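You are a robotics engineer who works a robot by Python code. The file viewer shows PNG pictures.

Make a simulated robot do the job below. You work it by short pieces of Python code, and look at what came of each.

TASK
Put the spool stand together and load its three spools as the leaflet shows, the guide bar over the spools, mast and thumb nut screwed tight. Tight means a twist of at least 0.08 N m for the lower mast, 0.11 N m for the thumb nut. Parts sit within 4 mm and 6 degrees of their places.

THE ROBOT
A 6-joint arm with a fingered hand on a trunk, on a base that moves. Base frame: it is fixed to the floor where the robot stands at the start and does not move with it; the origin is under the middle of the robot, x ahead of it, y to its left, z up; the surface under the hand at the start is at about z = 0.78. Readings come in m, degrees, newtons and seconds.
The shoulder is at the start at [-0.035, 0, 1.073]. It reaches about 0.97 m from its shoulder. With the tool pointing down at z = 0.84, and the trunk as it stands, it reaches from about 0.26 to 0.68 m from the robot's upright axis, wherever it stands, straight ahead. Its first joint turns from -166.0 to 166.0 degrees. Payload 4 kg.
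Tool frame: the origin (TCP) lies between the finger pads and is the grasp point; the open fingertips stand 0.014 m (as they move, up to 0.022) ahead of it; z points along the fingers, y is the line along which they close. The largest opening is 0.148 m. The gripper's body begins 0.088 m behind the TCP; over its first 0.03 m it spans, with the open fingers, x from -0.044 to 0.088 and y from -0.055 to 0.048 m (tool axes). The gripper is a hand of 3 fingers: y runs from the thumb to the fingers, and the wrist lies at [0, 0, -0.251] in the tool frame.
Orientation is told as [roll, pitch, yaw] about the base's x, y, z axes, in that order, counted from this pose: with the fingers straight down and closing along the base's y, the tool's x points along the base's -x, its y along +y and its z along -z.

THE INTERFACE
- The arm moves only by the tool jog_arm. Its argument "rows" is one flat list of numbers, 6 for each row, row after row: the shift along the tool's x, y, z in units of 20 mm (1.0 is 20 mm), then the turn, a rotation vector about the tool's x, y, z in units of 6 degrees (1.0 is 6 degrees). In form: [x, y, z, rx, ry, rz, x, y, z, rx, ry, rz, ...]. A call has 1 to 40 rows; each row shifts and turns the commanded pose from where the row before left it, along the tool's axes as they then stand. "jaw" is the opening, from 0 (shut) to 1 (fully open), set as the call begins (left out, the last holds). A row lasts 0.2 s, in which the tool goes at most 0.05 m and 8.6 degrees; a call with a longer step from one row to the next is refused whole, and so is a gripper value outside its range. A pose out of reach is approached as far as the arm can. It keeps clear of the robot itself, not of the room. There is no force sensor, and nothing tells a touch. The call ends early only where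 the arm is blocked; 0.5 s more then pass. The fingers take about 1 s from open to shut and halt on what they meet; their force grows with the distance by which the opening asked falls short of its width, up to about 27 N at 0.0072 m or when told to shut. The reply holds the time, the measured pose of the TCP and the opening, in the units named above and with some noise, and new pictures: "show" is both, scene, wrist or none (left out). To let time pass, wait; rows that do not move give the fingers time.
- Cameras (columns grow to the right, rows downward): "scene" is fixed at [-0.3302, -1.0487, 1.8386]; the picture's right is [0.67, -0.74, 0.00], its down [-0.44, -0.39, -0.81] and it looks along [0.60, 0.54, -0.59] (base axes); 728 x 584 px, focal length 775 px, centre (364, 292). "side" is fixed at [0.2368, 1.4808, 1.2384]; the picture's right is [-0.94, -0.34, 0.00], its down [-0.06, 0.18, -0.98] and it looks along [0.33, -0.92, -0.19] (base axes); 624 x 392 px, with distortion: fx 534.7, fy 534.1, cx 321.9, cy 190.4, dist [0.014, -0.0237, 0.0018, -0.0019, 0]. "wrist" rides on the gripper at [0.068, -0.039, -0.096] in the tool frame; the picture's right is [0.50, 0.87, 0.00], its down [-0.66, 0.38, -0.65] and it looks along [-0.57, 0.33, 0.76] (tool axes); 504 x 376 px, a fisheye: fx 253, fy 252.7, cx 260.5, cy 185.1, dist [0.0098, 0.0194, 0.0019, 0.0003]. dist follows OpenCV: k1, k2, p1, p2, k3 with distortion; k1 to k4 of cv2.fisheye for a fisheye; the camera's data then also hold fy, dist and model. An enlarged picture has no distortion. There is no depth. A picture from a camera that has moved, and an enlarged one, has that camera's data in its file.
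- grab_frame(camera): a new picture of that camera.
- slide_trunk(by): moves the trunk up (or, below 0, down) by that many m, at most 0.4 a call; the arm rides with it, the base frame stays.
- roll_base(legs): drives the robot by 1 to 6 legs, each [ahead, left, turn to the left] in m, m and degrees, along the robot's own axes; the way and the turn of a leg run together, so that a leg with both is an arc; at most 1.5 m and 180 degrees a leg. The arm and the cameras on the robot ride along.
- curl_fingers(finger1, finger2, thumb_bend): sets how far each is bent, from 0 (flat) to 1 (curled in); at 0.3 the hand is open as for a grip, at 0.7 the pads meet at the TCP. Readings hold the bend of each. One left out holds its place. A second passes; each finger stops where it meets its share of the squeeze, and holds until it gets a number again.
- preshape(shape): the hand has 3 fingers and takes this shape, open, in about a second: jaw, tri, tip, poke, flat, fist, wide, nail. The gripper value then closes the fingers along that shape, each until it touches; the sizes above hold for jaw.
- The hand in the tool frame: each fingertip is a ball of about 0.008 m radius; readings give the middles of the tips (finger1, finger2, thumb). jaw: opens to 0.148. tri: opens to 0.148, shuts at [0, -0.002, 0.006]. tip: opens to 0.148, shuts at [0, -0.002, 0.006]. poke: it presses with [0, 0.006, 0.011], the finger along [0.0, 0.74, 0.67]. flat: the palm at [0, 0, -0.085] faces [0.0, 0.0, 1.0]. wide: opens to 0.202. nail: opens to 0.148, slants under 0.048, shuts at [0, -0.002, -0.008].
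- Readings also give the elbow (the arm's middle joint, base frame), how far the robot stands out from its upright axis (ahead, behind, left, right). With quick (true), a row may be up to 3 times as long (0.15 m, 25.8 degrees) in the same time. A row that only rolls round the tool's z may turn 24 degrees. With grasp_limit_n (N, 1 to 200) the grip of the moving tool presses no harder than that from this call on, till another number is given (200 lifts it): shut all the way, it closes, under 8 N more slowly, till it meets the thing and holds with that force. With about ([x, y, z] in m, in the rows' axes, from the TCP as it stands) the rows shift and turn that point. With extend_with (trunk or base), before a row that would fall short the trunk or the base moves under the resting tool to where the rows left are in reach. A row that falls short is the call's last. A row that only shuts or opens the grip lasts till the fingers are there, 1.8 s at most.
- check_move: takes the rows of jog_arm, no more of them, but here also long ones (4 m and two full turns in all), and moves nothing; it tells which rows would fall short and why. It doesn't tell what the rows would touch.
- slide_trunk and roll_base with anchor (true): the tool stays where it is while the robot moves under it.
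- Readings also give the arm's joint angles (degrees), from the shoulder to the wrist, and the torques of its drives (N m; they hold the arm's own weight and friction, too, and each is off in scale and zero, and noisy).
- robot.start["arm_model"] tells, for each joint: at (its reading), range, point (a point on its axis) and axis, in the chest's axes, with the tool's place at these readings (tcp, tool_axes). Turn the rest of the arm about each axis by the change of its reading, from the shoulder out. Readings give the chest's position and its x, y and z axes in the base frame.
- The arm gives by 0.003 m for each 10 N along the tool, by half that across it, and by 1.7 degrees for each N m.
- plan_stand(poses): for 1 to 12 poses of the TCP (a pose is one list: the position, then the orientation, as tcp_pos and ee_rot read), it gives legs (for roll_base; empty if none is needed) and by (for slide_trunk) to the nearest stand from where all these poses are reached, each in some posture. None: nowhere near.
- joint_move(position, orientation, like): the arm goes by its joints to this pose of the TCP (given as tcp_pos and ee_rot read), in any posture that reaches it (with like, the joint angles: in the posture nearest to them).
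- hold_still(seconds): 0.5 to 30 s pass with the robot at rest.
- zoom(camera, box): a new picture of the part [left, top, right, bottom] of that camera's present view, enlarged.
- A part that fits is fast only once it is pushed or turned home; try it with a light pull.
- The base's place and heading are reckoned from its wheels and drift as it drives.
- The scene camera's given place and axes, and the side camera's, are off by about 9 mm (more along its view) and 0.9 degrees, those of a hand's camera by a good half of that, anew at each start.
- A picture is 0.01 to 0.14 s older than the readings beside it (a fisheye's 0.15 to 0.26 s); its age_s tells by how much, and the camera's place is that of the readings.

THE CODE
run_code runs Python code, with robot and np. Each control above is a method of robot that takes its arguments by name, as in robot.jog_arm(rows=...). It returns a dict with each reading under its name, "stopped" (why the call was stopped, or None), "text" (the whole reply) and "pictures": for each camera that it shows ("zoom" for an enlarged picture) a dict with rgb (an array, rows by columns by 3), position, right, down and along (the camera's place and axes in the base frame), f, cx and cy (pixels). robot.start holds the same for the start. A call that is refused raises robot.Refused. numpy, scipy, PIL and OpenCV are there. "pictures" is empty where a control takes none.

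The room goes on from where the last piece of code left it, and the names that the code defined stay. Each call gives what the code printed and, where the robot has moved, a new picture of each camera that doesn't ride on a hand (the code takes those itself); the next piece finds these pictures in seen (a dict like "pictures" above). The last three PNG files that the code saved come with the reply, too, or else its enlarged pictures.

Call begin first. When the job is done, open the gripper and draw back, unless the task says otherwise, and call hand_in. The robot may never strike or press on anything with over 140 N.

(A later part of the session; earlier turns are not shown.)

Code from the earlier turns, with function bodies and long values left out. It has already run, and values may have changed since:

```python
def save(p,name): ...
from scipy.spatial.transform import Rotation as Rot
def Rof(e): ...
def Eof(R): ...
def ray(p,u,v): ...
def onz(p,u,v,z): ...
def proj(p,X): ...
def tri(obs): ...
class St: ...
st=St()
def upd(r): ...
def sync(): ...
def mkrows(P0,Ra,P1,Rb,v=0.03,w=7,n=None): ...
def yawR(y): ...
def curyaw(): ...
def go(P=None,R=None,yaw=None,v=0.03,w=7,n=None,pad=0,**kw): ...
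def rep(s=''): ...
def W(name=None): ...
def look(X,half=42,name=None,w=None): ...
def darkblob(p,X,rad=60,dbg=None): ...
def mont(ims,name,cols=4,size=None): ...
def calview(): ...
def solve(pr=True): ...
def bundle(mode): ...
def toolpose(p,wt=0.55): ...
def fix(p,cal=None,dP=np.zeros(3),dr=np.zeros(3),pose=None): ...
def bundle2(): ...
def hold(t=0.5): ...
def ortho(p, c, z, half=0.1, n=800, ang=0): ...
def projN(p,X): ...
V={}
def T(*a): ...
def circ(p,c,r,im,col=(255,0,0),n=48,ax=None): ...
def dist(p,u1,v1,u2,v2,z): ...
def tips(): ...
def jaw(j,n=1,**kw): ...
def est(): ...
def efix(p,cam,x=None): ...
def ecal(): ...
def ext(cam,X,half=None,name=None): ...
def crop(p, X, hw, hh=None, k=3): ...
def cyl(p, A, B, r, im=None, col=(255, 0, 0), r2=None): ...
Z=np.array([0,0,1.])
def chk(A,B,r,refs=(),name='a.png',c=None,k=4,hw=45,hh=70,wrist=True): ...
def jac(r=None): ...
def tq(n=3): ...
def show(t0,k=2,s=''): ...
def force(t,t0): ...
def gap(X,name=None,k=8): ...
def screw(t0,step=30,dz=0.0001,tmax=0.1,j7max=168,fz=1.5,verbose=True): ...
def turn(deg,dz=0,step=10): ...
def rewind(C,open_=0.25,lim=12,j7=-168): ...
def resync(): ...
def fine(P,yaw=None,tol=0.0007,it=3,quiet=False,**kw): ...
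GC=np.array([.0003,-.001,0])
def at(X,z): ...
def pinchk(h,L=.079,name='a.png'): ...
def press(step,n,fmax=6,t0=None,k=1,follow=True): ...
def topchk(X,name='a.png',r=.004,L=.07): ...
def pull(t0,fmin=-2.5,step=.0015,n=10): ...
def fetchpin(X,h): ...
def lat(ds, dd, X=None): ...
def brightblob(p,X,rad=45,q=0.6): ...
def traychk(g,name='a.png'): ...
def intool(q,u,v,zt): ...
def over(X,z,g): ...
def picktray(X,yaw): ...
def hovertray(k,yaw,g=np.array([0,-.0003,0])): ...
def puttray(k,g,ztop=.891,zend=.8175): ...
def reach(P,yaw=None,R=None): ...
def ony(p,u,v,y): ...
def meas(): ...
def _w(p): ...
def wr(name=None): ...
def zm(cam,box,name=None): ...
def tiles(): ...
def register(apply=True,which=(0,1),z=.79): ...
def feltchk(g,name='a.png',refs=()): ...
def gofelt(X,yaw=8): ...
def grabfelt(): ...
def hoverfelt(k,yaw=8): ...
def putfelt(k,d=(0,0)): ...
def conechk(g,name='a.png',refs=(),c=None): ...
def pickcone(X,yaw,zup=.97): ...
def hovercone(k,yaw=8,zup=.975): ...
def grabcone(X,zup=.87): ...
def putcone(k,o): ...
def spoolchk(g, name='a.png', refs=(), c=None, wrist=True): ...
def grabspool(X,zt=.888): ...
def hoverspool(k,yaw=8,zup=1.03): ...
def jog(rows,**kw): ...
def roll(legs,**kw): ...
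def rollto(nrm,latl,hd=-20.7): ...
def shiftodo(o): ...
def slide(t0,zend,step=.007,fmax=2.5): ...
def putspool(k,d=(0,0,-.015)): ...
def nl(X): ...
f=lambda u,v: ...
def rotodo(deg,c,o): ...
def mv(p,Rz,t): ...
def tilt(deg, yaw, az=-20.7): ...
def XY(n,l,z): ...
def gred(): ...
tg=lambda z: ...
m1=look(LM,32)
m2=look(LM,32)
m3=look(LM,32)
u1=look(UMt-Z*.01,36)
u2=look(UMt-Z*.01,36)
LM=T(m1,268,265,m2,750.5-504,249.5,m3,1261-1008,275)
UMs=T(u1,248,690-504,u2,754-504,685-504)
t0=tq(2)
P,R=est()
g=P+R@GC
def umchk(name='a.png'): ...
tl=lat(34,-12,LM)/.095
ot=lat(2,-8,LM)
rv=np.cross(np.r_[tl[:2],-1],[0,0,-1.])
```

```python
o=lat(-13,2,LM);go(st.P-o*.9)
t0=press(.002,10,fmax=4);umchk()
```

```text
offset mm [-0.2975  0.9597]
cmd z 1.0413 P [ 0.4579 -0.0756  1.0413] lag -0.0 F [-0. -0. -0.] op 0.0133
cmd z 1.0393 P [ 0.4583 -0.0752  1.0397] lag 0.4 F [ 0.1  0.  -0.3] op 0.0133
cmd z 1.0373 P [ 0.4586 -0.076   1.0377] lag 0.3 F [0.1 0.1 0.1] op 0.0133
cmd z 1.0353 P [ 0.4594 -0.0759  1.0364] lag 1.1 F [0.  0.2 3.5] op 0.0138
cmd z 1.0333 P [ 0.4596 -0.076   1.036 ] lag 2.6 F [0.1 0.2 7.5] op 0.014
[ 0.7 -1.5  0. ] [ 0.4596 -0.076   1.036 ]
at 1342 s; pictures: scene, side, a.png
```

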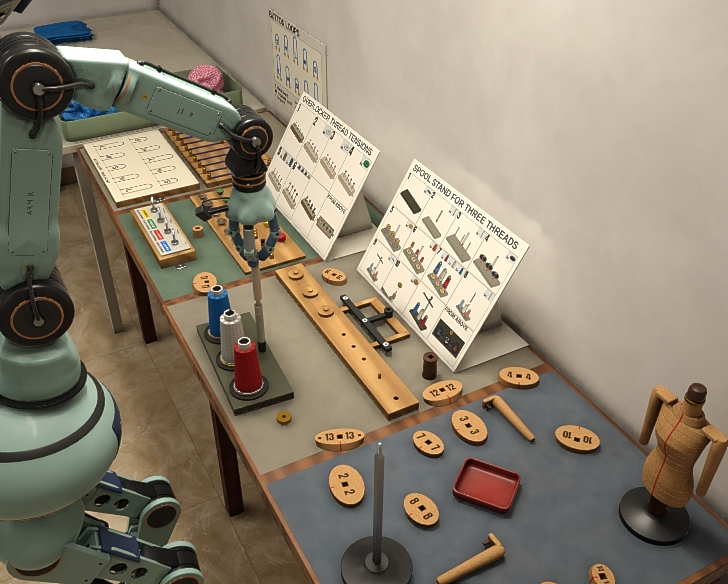

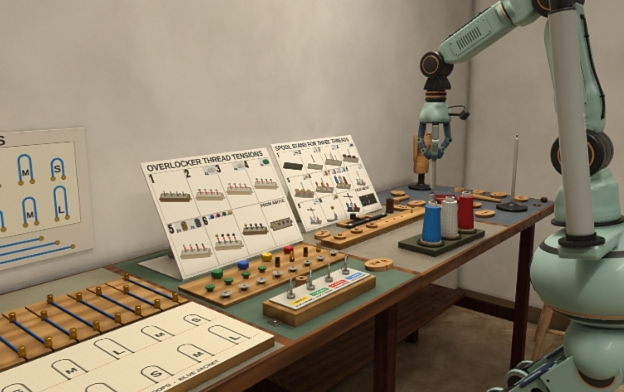

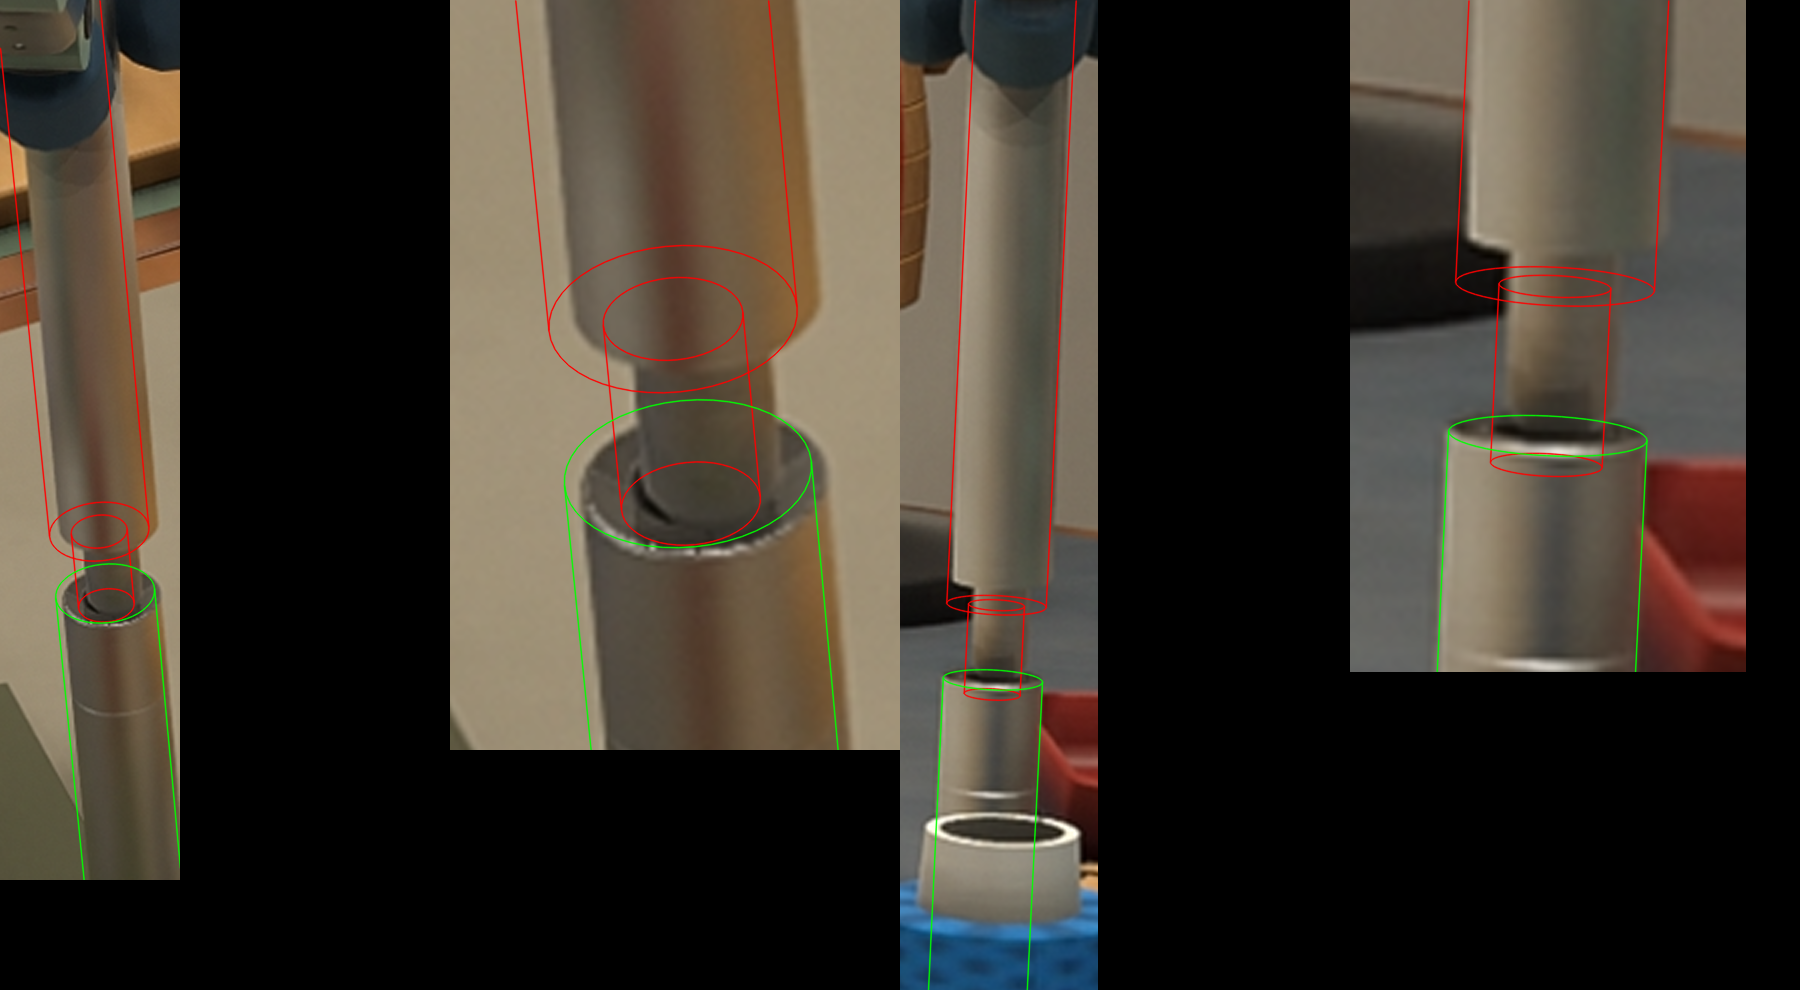

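```python
o=lat(8,9,LM)
go(st.P+Z*.0045,v=.002);go(st.P-o*.8);hold();show(t0);umchk()
```

```text
offset mm [-0.5254 -1.4647]
 cmd [ 0.4587 -0.0748  1.0378] P [ 0.4597 -0.0755  1.0373] yaw -45.0 F [ 0.1  0.  -0. ] dT [-0.005 -0.003  0.007] op 0.014
[ 0.8 -1.   0. ] [ 0.4597 -0.0755  1.0373]
at 1345 s; pictures: scene, side, a.png
```

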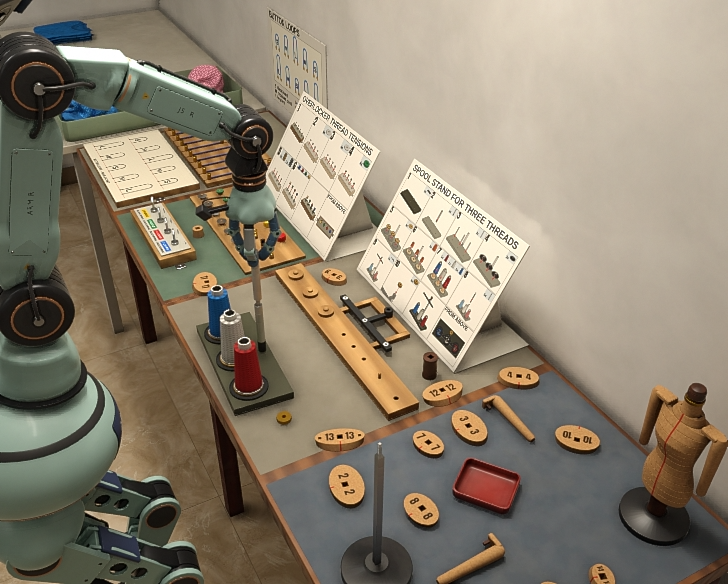

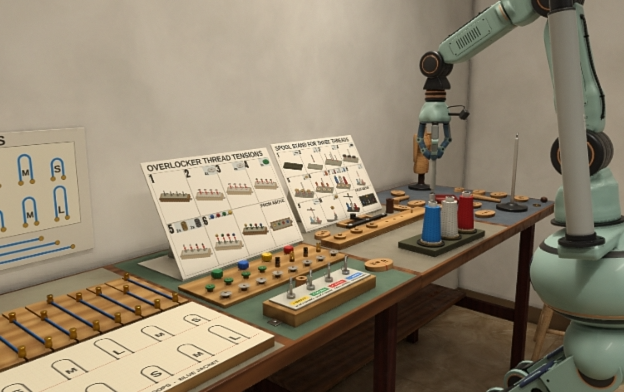

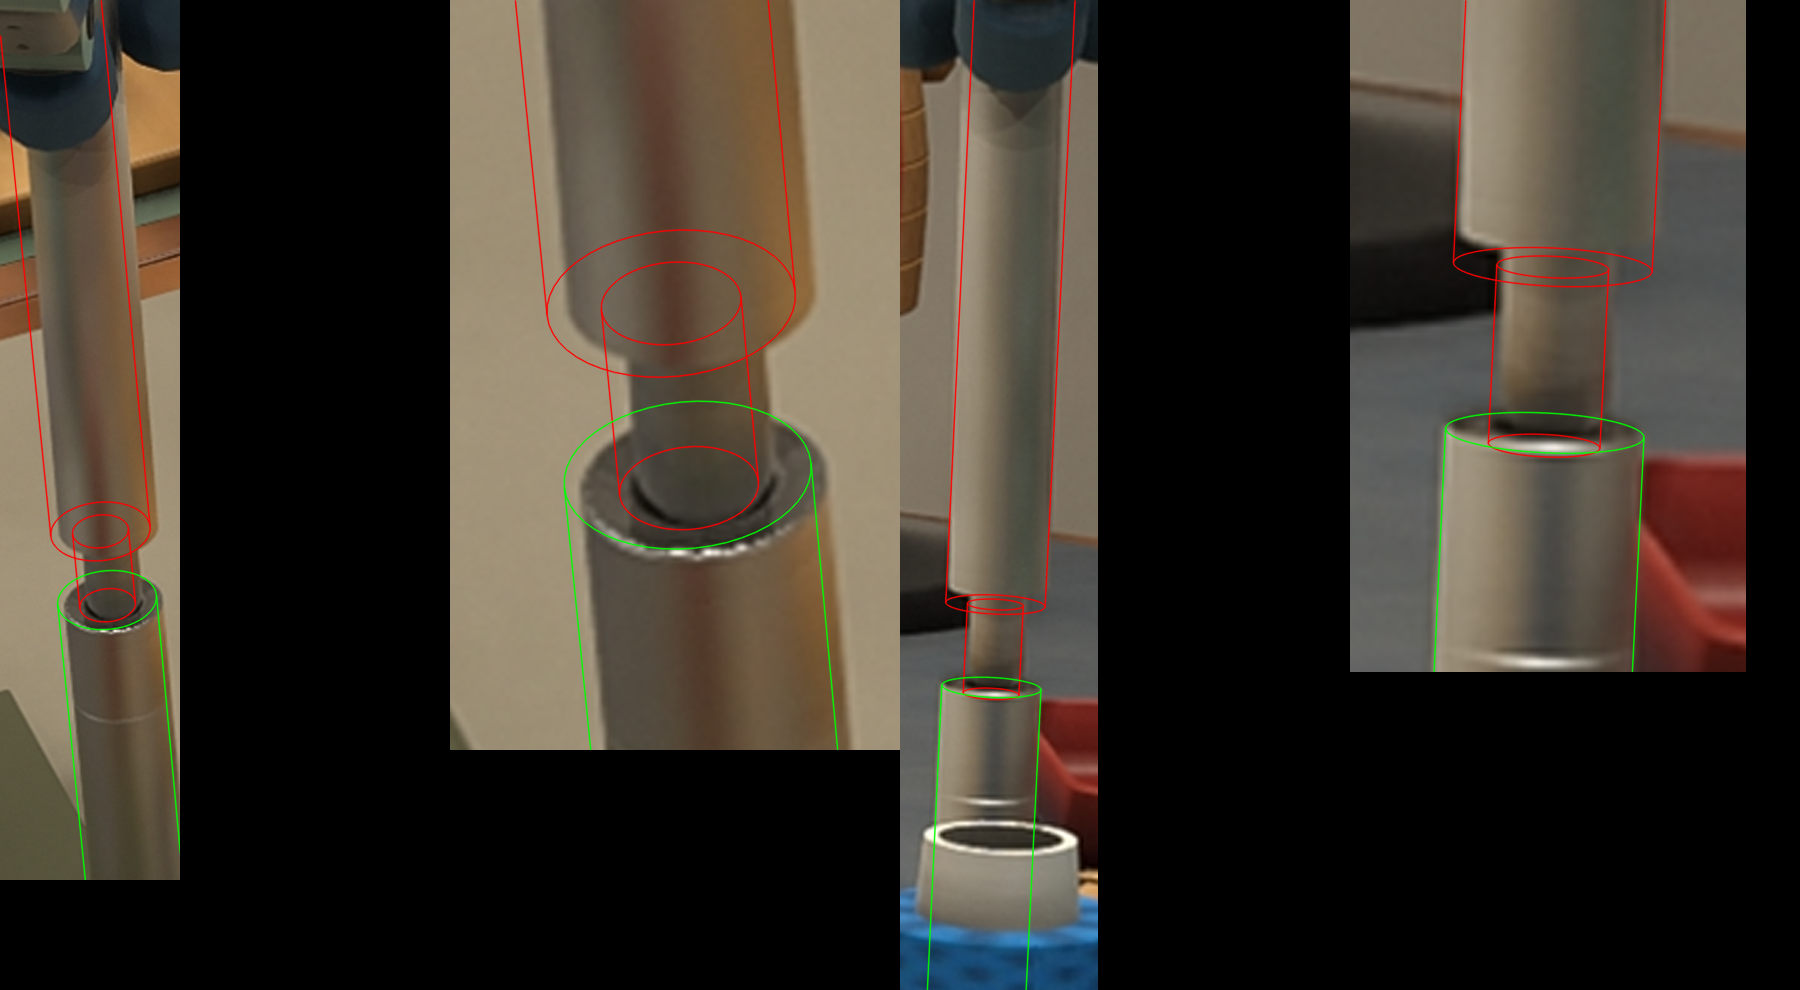

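```python
go(st.P+[.0003,.0006,0])
press(.0012,10,fmax=6,t0=t0);umchk()
```

```text
cmd z 1.0366 P [ 0.4598 -0.0748  1.0362] lag -0.5 F [ 0.1 -0.  -0.2] op 0.014
cmd z 1.0354 P [ 0.4599 -0.0748  1.0357] lag 0.3 F [-0.2  0.   1.5] op 0.014
cmd z 1.0342 P [ 0.4595 -0.0739  1.0346] lag 0.4 F [-0.   0.1  0.1] op 0.014
cmd z 1.0330 P [ 0.4597 -0.0736  1.0323] lag -0.7 F [0. 0. 0.] op 0.0139
cmd z 1.0318 P [ 0.4589 -0.0733  1.0329] lag 1.1 F [-0.  -0.1  0.1] op 0.0139
cmd z 1.0306 P [ 0.4593 -0.0732  1.031 ] lag 0.4 F [ 0.1 -0.   0.1] op 0.0139
cmd z 1.0294 P [ 0.4596 -0.0745  1.0299] lag 0.5 F [ 0.1 -0.  -0.1] op 0.0139
cmd z 1.0282 P [ 0.4598 -0.074   1.0281] lag -0.1 F [-0.2 -0.1  0. ] op 0.0132
cmd z 1.0270 P [ 0.4595 -0.0739  1.0272] lag 0.2 F [ 0.  -0.2  0.1] op 0.0132
cmd z 1.0258 P [ 0.4592 -0.0742  1.025 ] lag -0.8 F [ 0.  -0.1  0.2] op 0.0132
[0.3 0.3 0. ] [ 0.4592 -0.0742  1.025 ]
at 1355 s; pictures: scene, side, a.png
```

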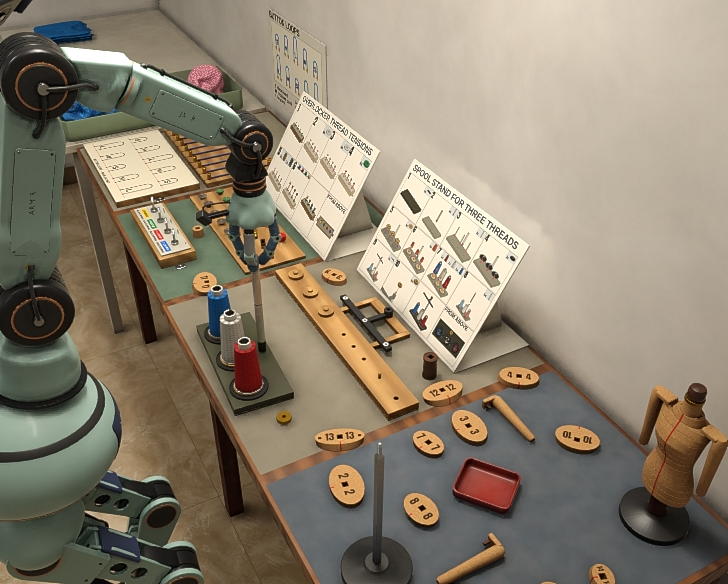

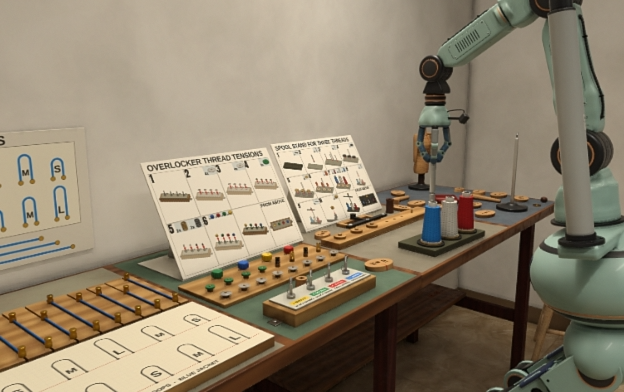

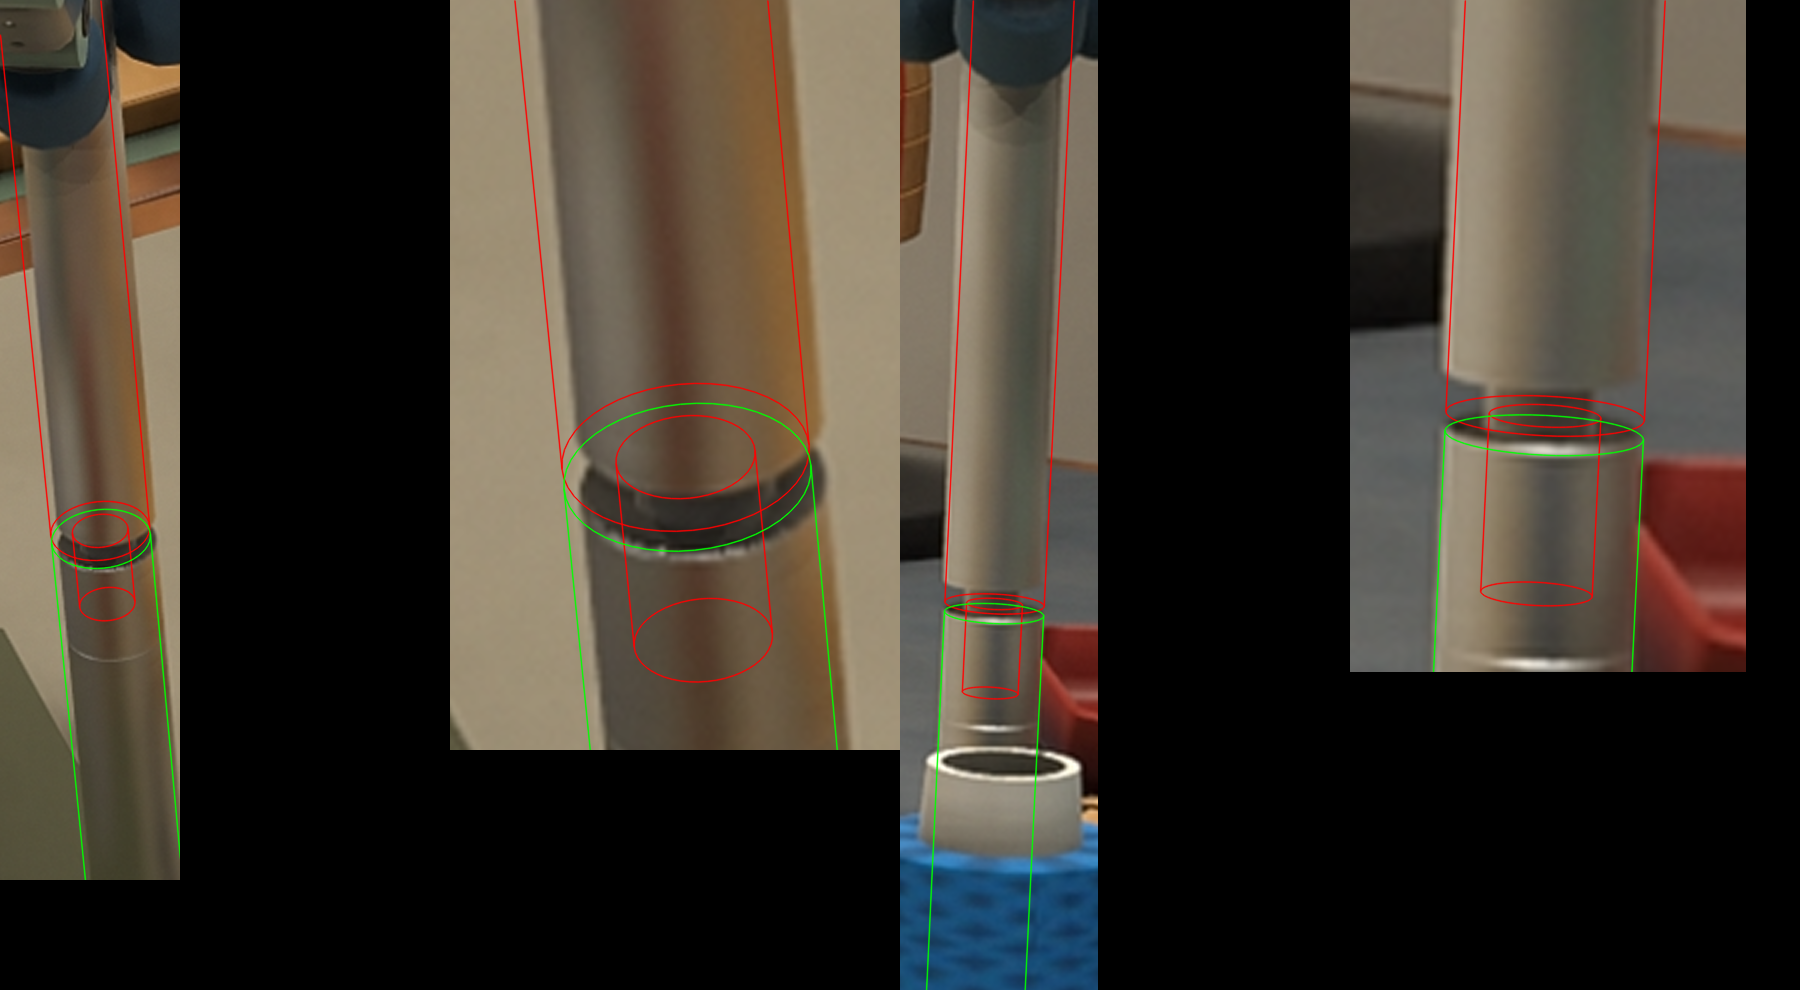

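```python
go(st.P+[-.0008,-.0003,0]);jaw(0,3,grasp_limit_n=24)
press(.001,16,fmax=16,t0=t0);umchk()
```

```text
cmd z 1.0248 P [ 0.4581 -0.0744  1.0251] lag 0.3 F [ 0.2 -0.1  0.1] op 0.0139
cmd z 1.0238 P [ 0.4579 -0.0742  1.025 ] lag 1.2 F [ 0.2 -0.1  0.2] op 0.0139
cmd z 1.0228 P [ 0.4576 -0.0738  1.0228] lag 0.0 F [ 0.2  0.  -0.1] op 0.0138
cmd z 1.0218 P [ 0.4577 -0.0739  1.0223] lag 0.5 F [ 0.1 -0.1  0.6] op 0.0138
cmd z 1.0208 P [ 0.458  -0.0747  1.0206] lag -0.2 F [ 0.3  0.1 -0.1] op 0.0138
cmd z 1.0198 P [ 0.4581 -0.0747  1.0202] lag 0.4 F [-0.1  0.   1. ] op 0.0138
cmd z 1.0188 P [ 0.4586 -0.0749  1.0198] lag 1.0 F [ 0.1 -0.4  3.3] op 0.0138
cmd z 1.0178 P [ 0.4587 -0.0751  1.0197] lag 1.9 F [ 0.4 -0.3  6. ] op 0.0139
cmd z 1.0168 P [ 0.4587 -0.0752  1.0195] lag 2.7 F [ 0.2 -0.3  8.6] op 0.014
cmd z 1.0158 P [ 0.4587 -0.0752  1.0195] lag 3.7 F [ 0.1 -0.3  8.8] op 0.014
cmd z 1.0148 P [ 0.4586 -0.0751  1.0192] lag 4.3 F [-1.  -1.4 11. ] op 0.0141
cmd z 1.0138 P [ 0.4582 -0.0748  1.0202] lag 6.4 F [ 0.3 -1.1 13.8] op 0.0142
cmd z 1.0128 P [ 0.4583 -0.075   1.02  ] lag 7.2 F [-0.1 -0.3 15.8] op 0.0142
cmd z 1.0118 P [ 0.4584 -0.0753  1.0198] lag 8.0 F [-0.6 -0.3 18.3] op 0.0142
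[-0.5 -0.8  0. ] [ 0.4584 -0.0753  1.0198]
at 1371 s; pictures: scene, side, a.png
```

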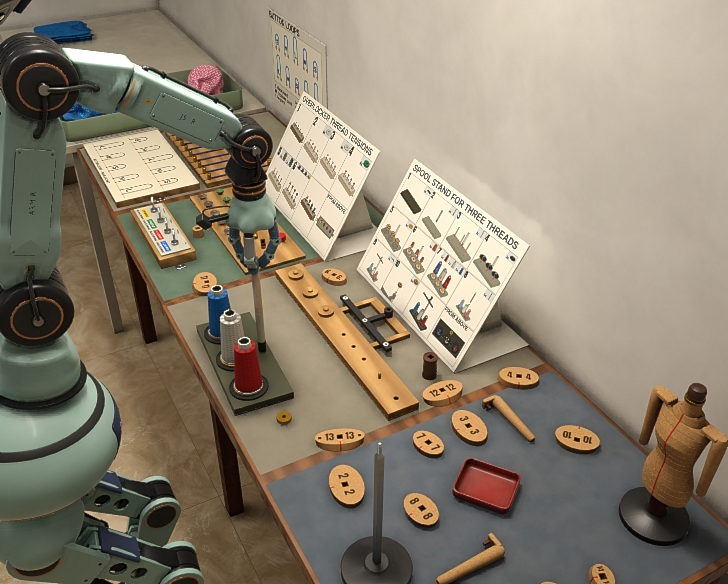

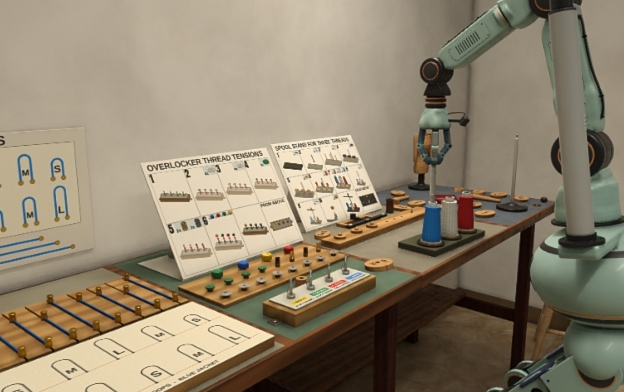

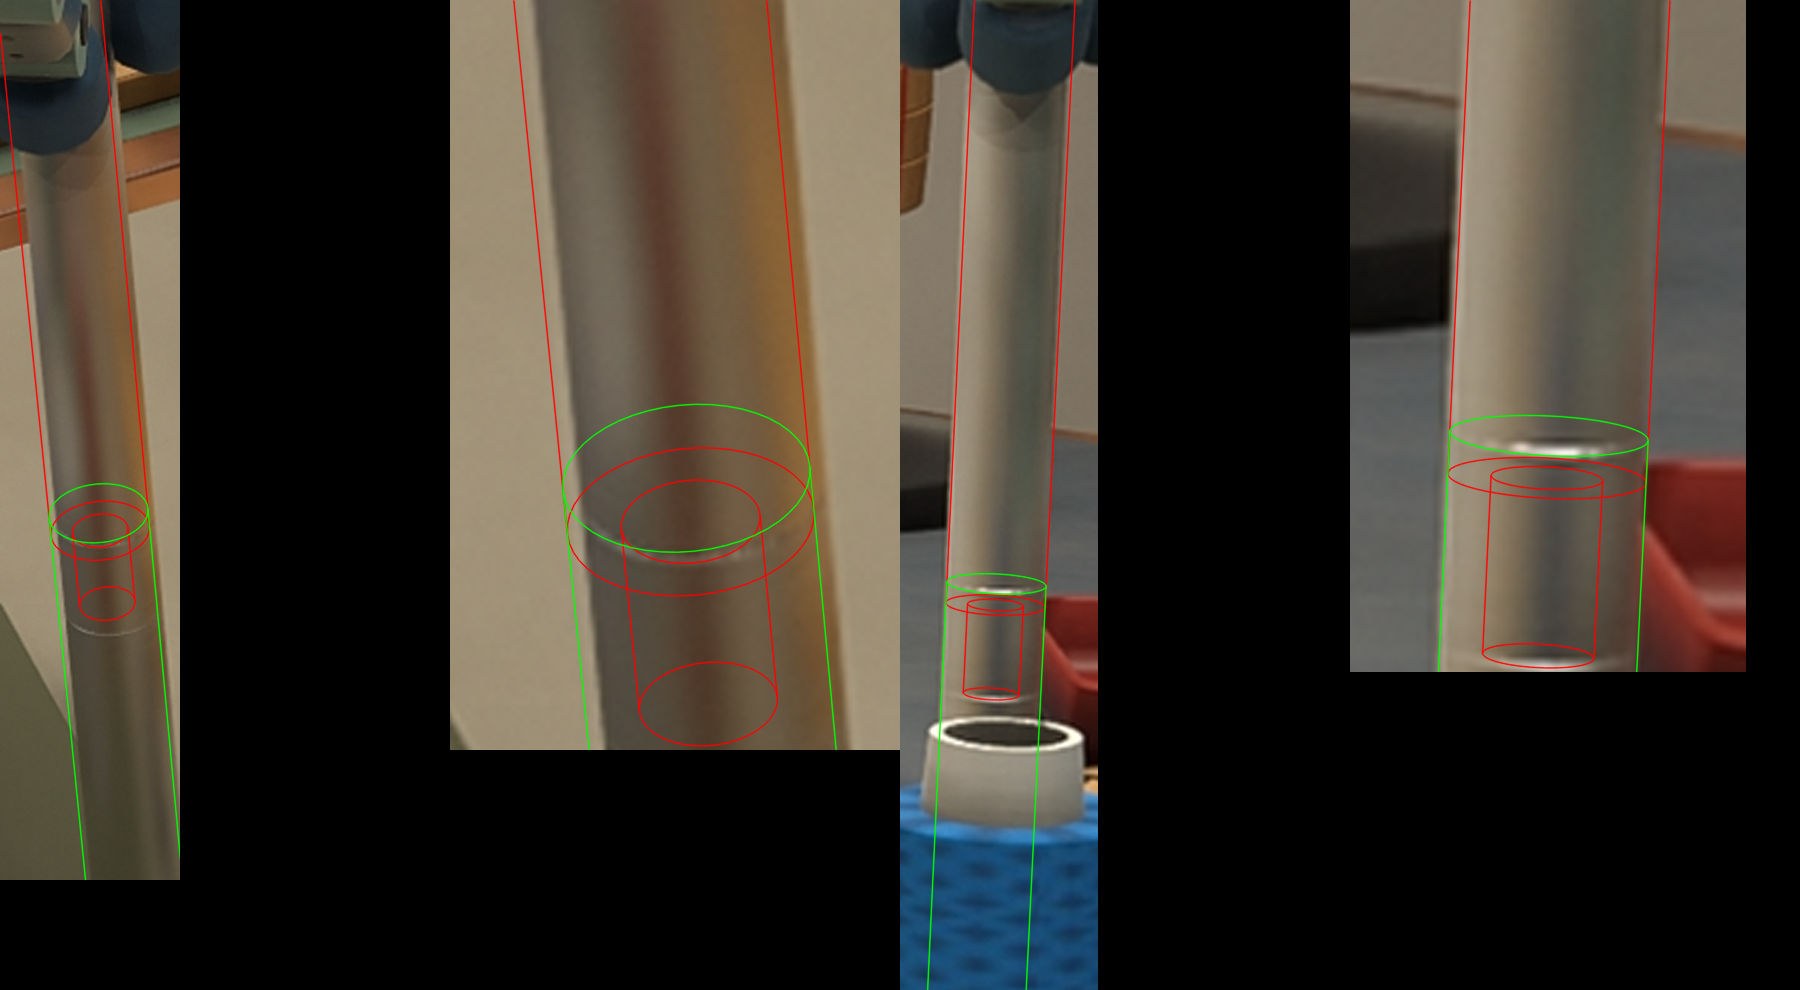

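```python
go(st.P+Z*.006,v=.003);pull(t0,step=.0008,fmin=-3,n=7)
umchk()
go(st.P-Z*.001);press(.001,6,fmax=2,t0=t0)
for i in range(3):
    turn(2);show(t0)
turn(-6);show(t0)
```

```text
pull z 1.0202 F 3.8
  pull z 1.0204 F 1.5
  pull z 1.0206 F -1.7
  pull z 1.0206 F -1.9
  pull z 1.0202 F -4.6
[-0.3 -0.6  0. ] [ 0.4586 -0.0751  1.0202]
cmd z 1.0198 P [ 0.4585 -0.0736  1.0208] lag 1.0 F [-0.6 -2.   0.1] op 0.0135
cmd z 1.0188 P [ 0.4583 -0.0738  1.0206] lag 1.8 F [-0.  -0.6  3.5] op 0.0136
 cmd [ 0.458  -0.0754  1.0188] P [ 0.4579 -0.0746  1.0202] yaw -46.8 F [ 0.1 -0.6  3.7] dT [ 0.135 -0.008  0.057] op 0.0136
 cmd [ 0.458  -0.0754  1.0188] P [ 0.4588 -0.074   1.0208] yaw -49.1 F [ 0.1 -0.4  3.7] dT [ 0.11  -0.018  0.042] op 0.0136
 cmd [ 0.458  -0.0755  1.0188] P [ 0.458  -0.0749  1.0206] yaw -50.9 F [ 0.  -0.4  3.8] dT [ 0.115 -0.038  0.057] op 0.0136
 cmd [ 0.458  -0.0754  1.0188] P [ 0.4585 -0.0749  1.0202] yaw -45.4 F [-0.  -0.   3.8] dT [ 0.015 -0.073  0.007] op 0.0136
at 1384 s; pictures: scene, side, a.png
```

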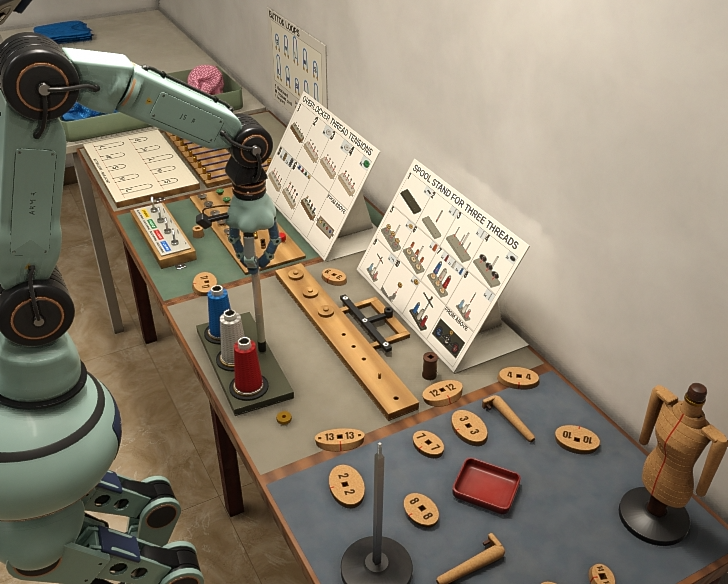

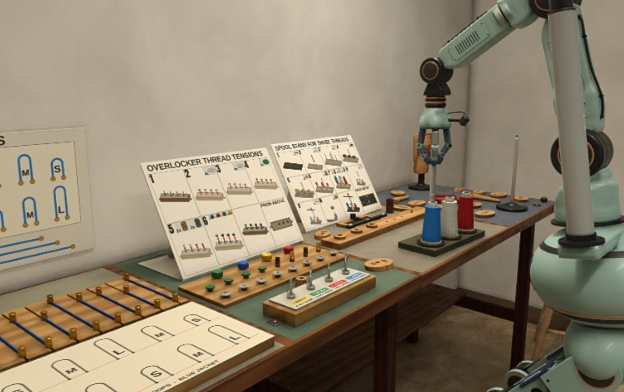

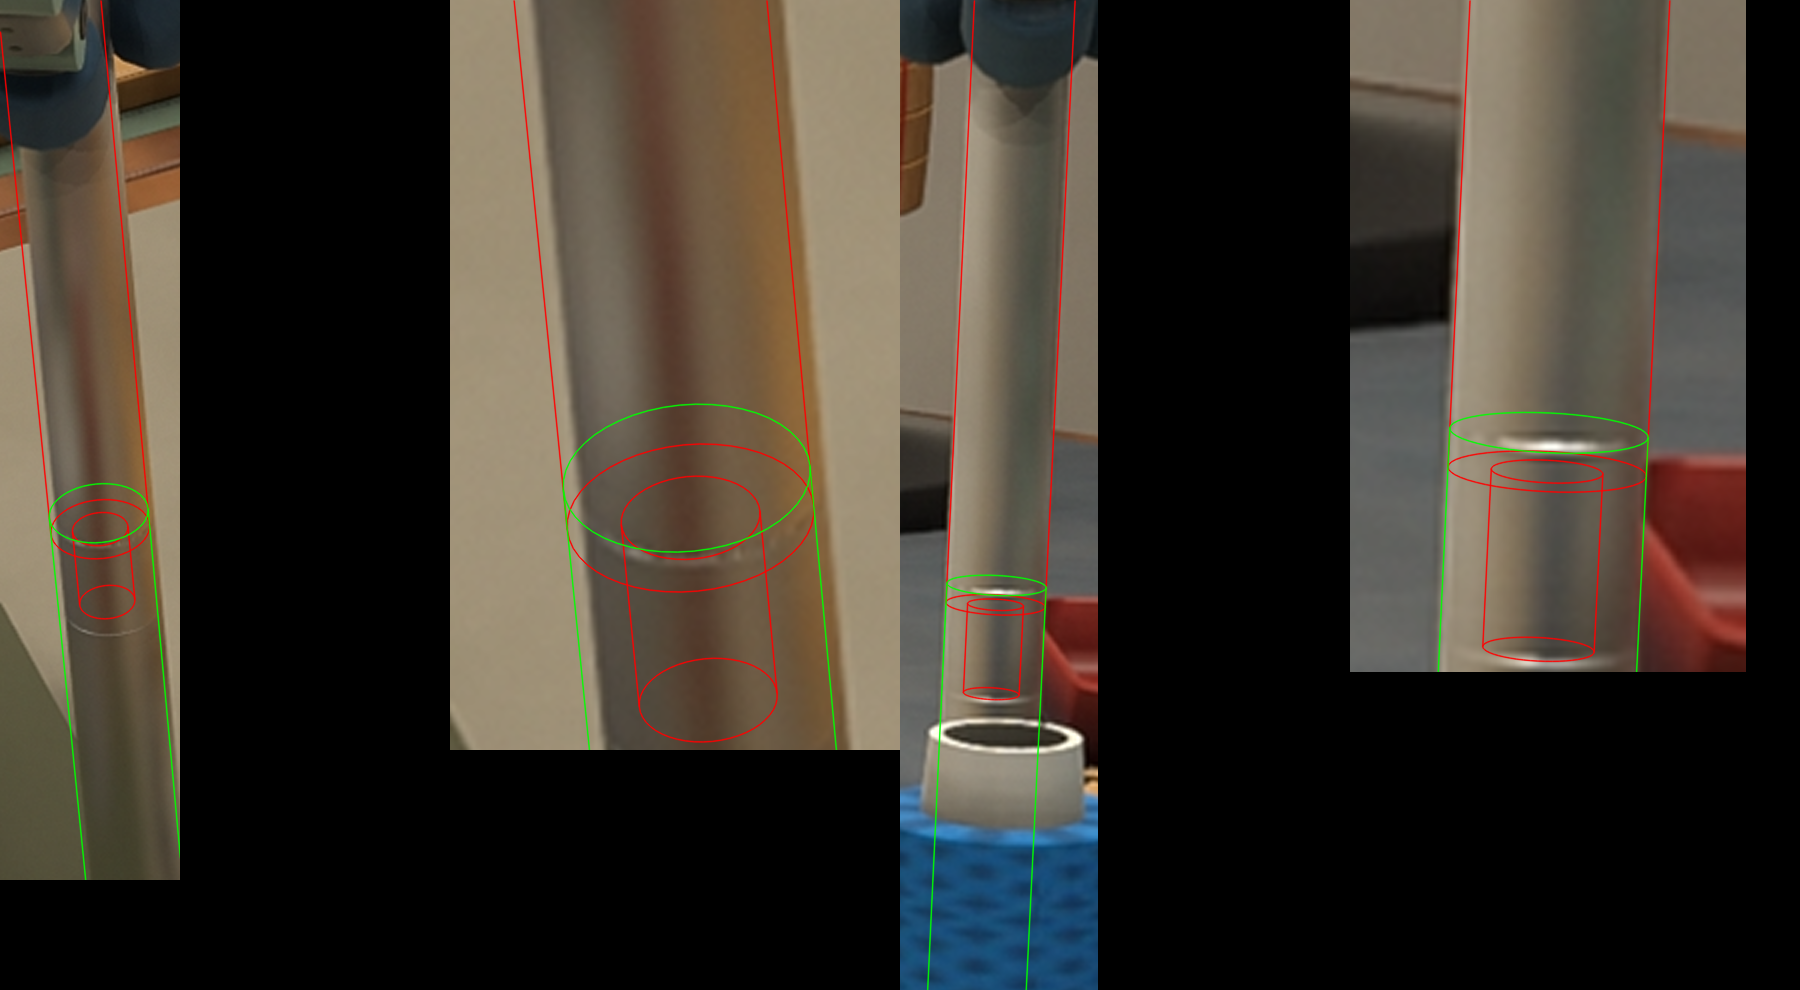

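```python
tb=tq(4);tot=0
for i in range(9):
    turn(3);tot+=3;t,F=show(t0,3,str(tot))
    if t[6]-t0[6]>.15: break
for i in range(4):
    turn(-3);tot-=3;t,F=show(t0,3,str(tot))
    if t[6]-t0[6]<.02: break
```

```text
3 cmd [ 0.458  -0.0754  1.0188] P [ 0.4581 -0.0744  1.02  ] yaw -48.2 F [ 0.1 -0.3  3.7] dT [ 0.073 -0.037  0.07 ] op 0.0136
6 cmd [ 0.458  -0.0755  1.0188] P [ 0.4582 -0.0747  1.0202] yaw -50.9 F [ 0.3 -0.3  3.5] dT [0.073 0.017 0.07 ] op 0.0138
9 cmd [ 0.458  -0.0755  1.0188] P [ 0.458  -0.0746  1.0201] yaw -53.9 F [ 0.2 -0.4  4. ] dT [0.103 0.007 0.097] op 0.0139
12 cmd [ 0.458  -0.0756  1.0188] P [ 0.4584 -0.0749  1.0201] yaw -56.6 F [ 0.1 -0.7  3.9] dT [0.19  0.003 0.14 ] op 0.0143
15 cmd [ 0.458  -0.0756  1.0188] P [ 0.4582 -0.0748  1.02  ] yaw -59.8 F [ 0.2 -0.2  4.1] dT [0.123 0.    0.22 ] op 0.0143
12 cmd [ 0.458  -0.0756  1.0188] P [ 0.4579 -0.0745  1.0197] yaw -57.1 F [0.1 0.1 4.2] dT [ 0.04  -0.063  0.17 ] op 0.0143
9 cmd [ 0.458  -0.0755  1.0188] P [ 0.4574 -0.0748  1.0197] yaw -54.1 F [-0.2  0.3  1.4] dT [ 0.023 -0.123  0.177] op 0.0143
6 cmd [ 0.458  -0.0755  1.0188] P [ 0.4576 -0.0748  1.0197] yaw -51.2 F [-0.5  0.2  1.3] dT [ 0.057 -0.183  0.177] op 0.0143
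3 cmd [ 0.458  -0.0754  1.0188] P [ 0.4578 -0.0743  1.02  ] yaw -48.2 F [-1.4  1.   3.7] dT [-0.083 -0.453  0.1  ] op 0.0144
at 1404 s; pictures: scene, side
```

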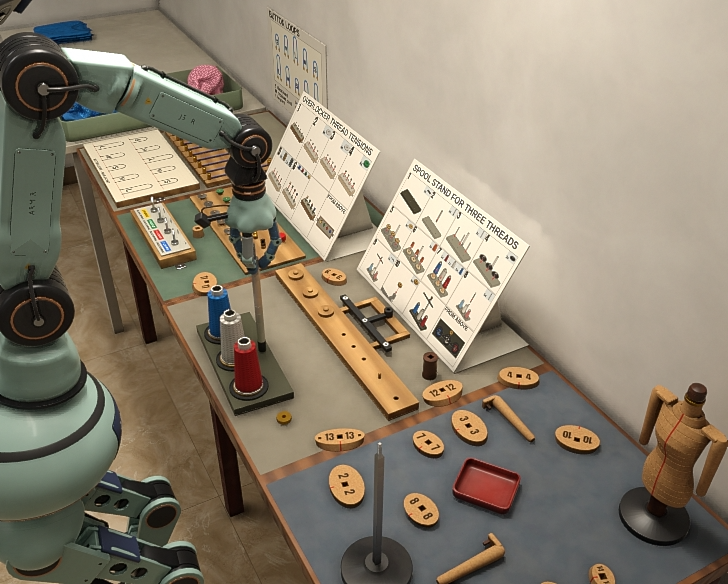

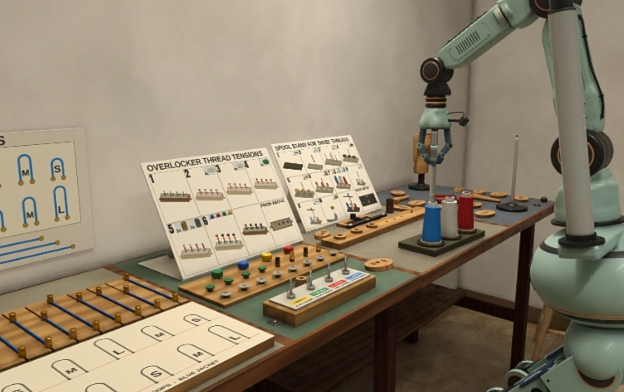

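```python
jaw(.27,4);resync();go(st.P+Z*.075,v=.012);go([LM[0],LM[1],1.115],R=yawR(-50),jaw=1);hold()
TP=np.array([LM[0],LM[1],1.0645]);t1=look(TP-Z*.012,40)
go([LM[0],LM[1],1.115],yaw=-170);hold();t2=look(TP-Z*.012,40)
go([LM[0],LM[1],1.115],yaw=30);hold();t3=look(TP-Z*.012,40)
mont([t1,t2,t3],'a.png')
go([.58,-.12,1.115],yaw=-52);go([.66,-.16,.96]);hold();BH=np.array([.722,-.181,.81]);rep()
V['b1']=look(np.array([.69,-.17,.8]),85);b1h=look(BH,32)
go([.675,-.165,.93],yaw=-130);hold();V['b2']=look(np.array([.69,-.17,.8]),100);b2h=look(BH,32)
mont([V['b1'],V['b2'],b1h,b2h],'b.png',cols=2)
V['bs']=crop(ext('side',BH-[.02,0,0]),BH-[.02,0,0],130,50,k=5);V['bc']=crop(ext('scene',BH-[.03,-.01,0]),BH-[.03,-.01,0],240,200,k=2);mont([V['bs'],V['bc']],'c.png',cols=1)
```

```text
P [ 0.6613 -0.1576  0.9584] E [-0.1, 0.0, -47.3] err mm [ 1.3  2.4 -1.6] deg [ 0.1 -0.  -0.5] op 0.1481 tq [1.16, -21.37, -0.66, -5.67, -0.02, 0.01, -0.03] j [-2.7, 33.1, 0.0, 72.1, -0.6, 65.1, -58.4]
at 1429 s; pictures: scene, side, a.png, b.png, c.png
```

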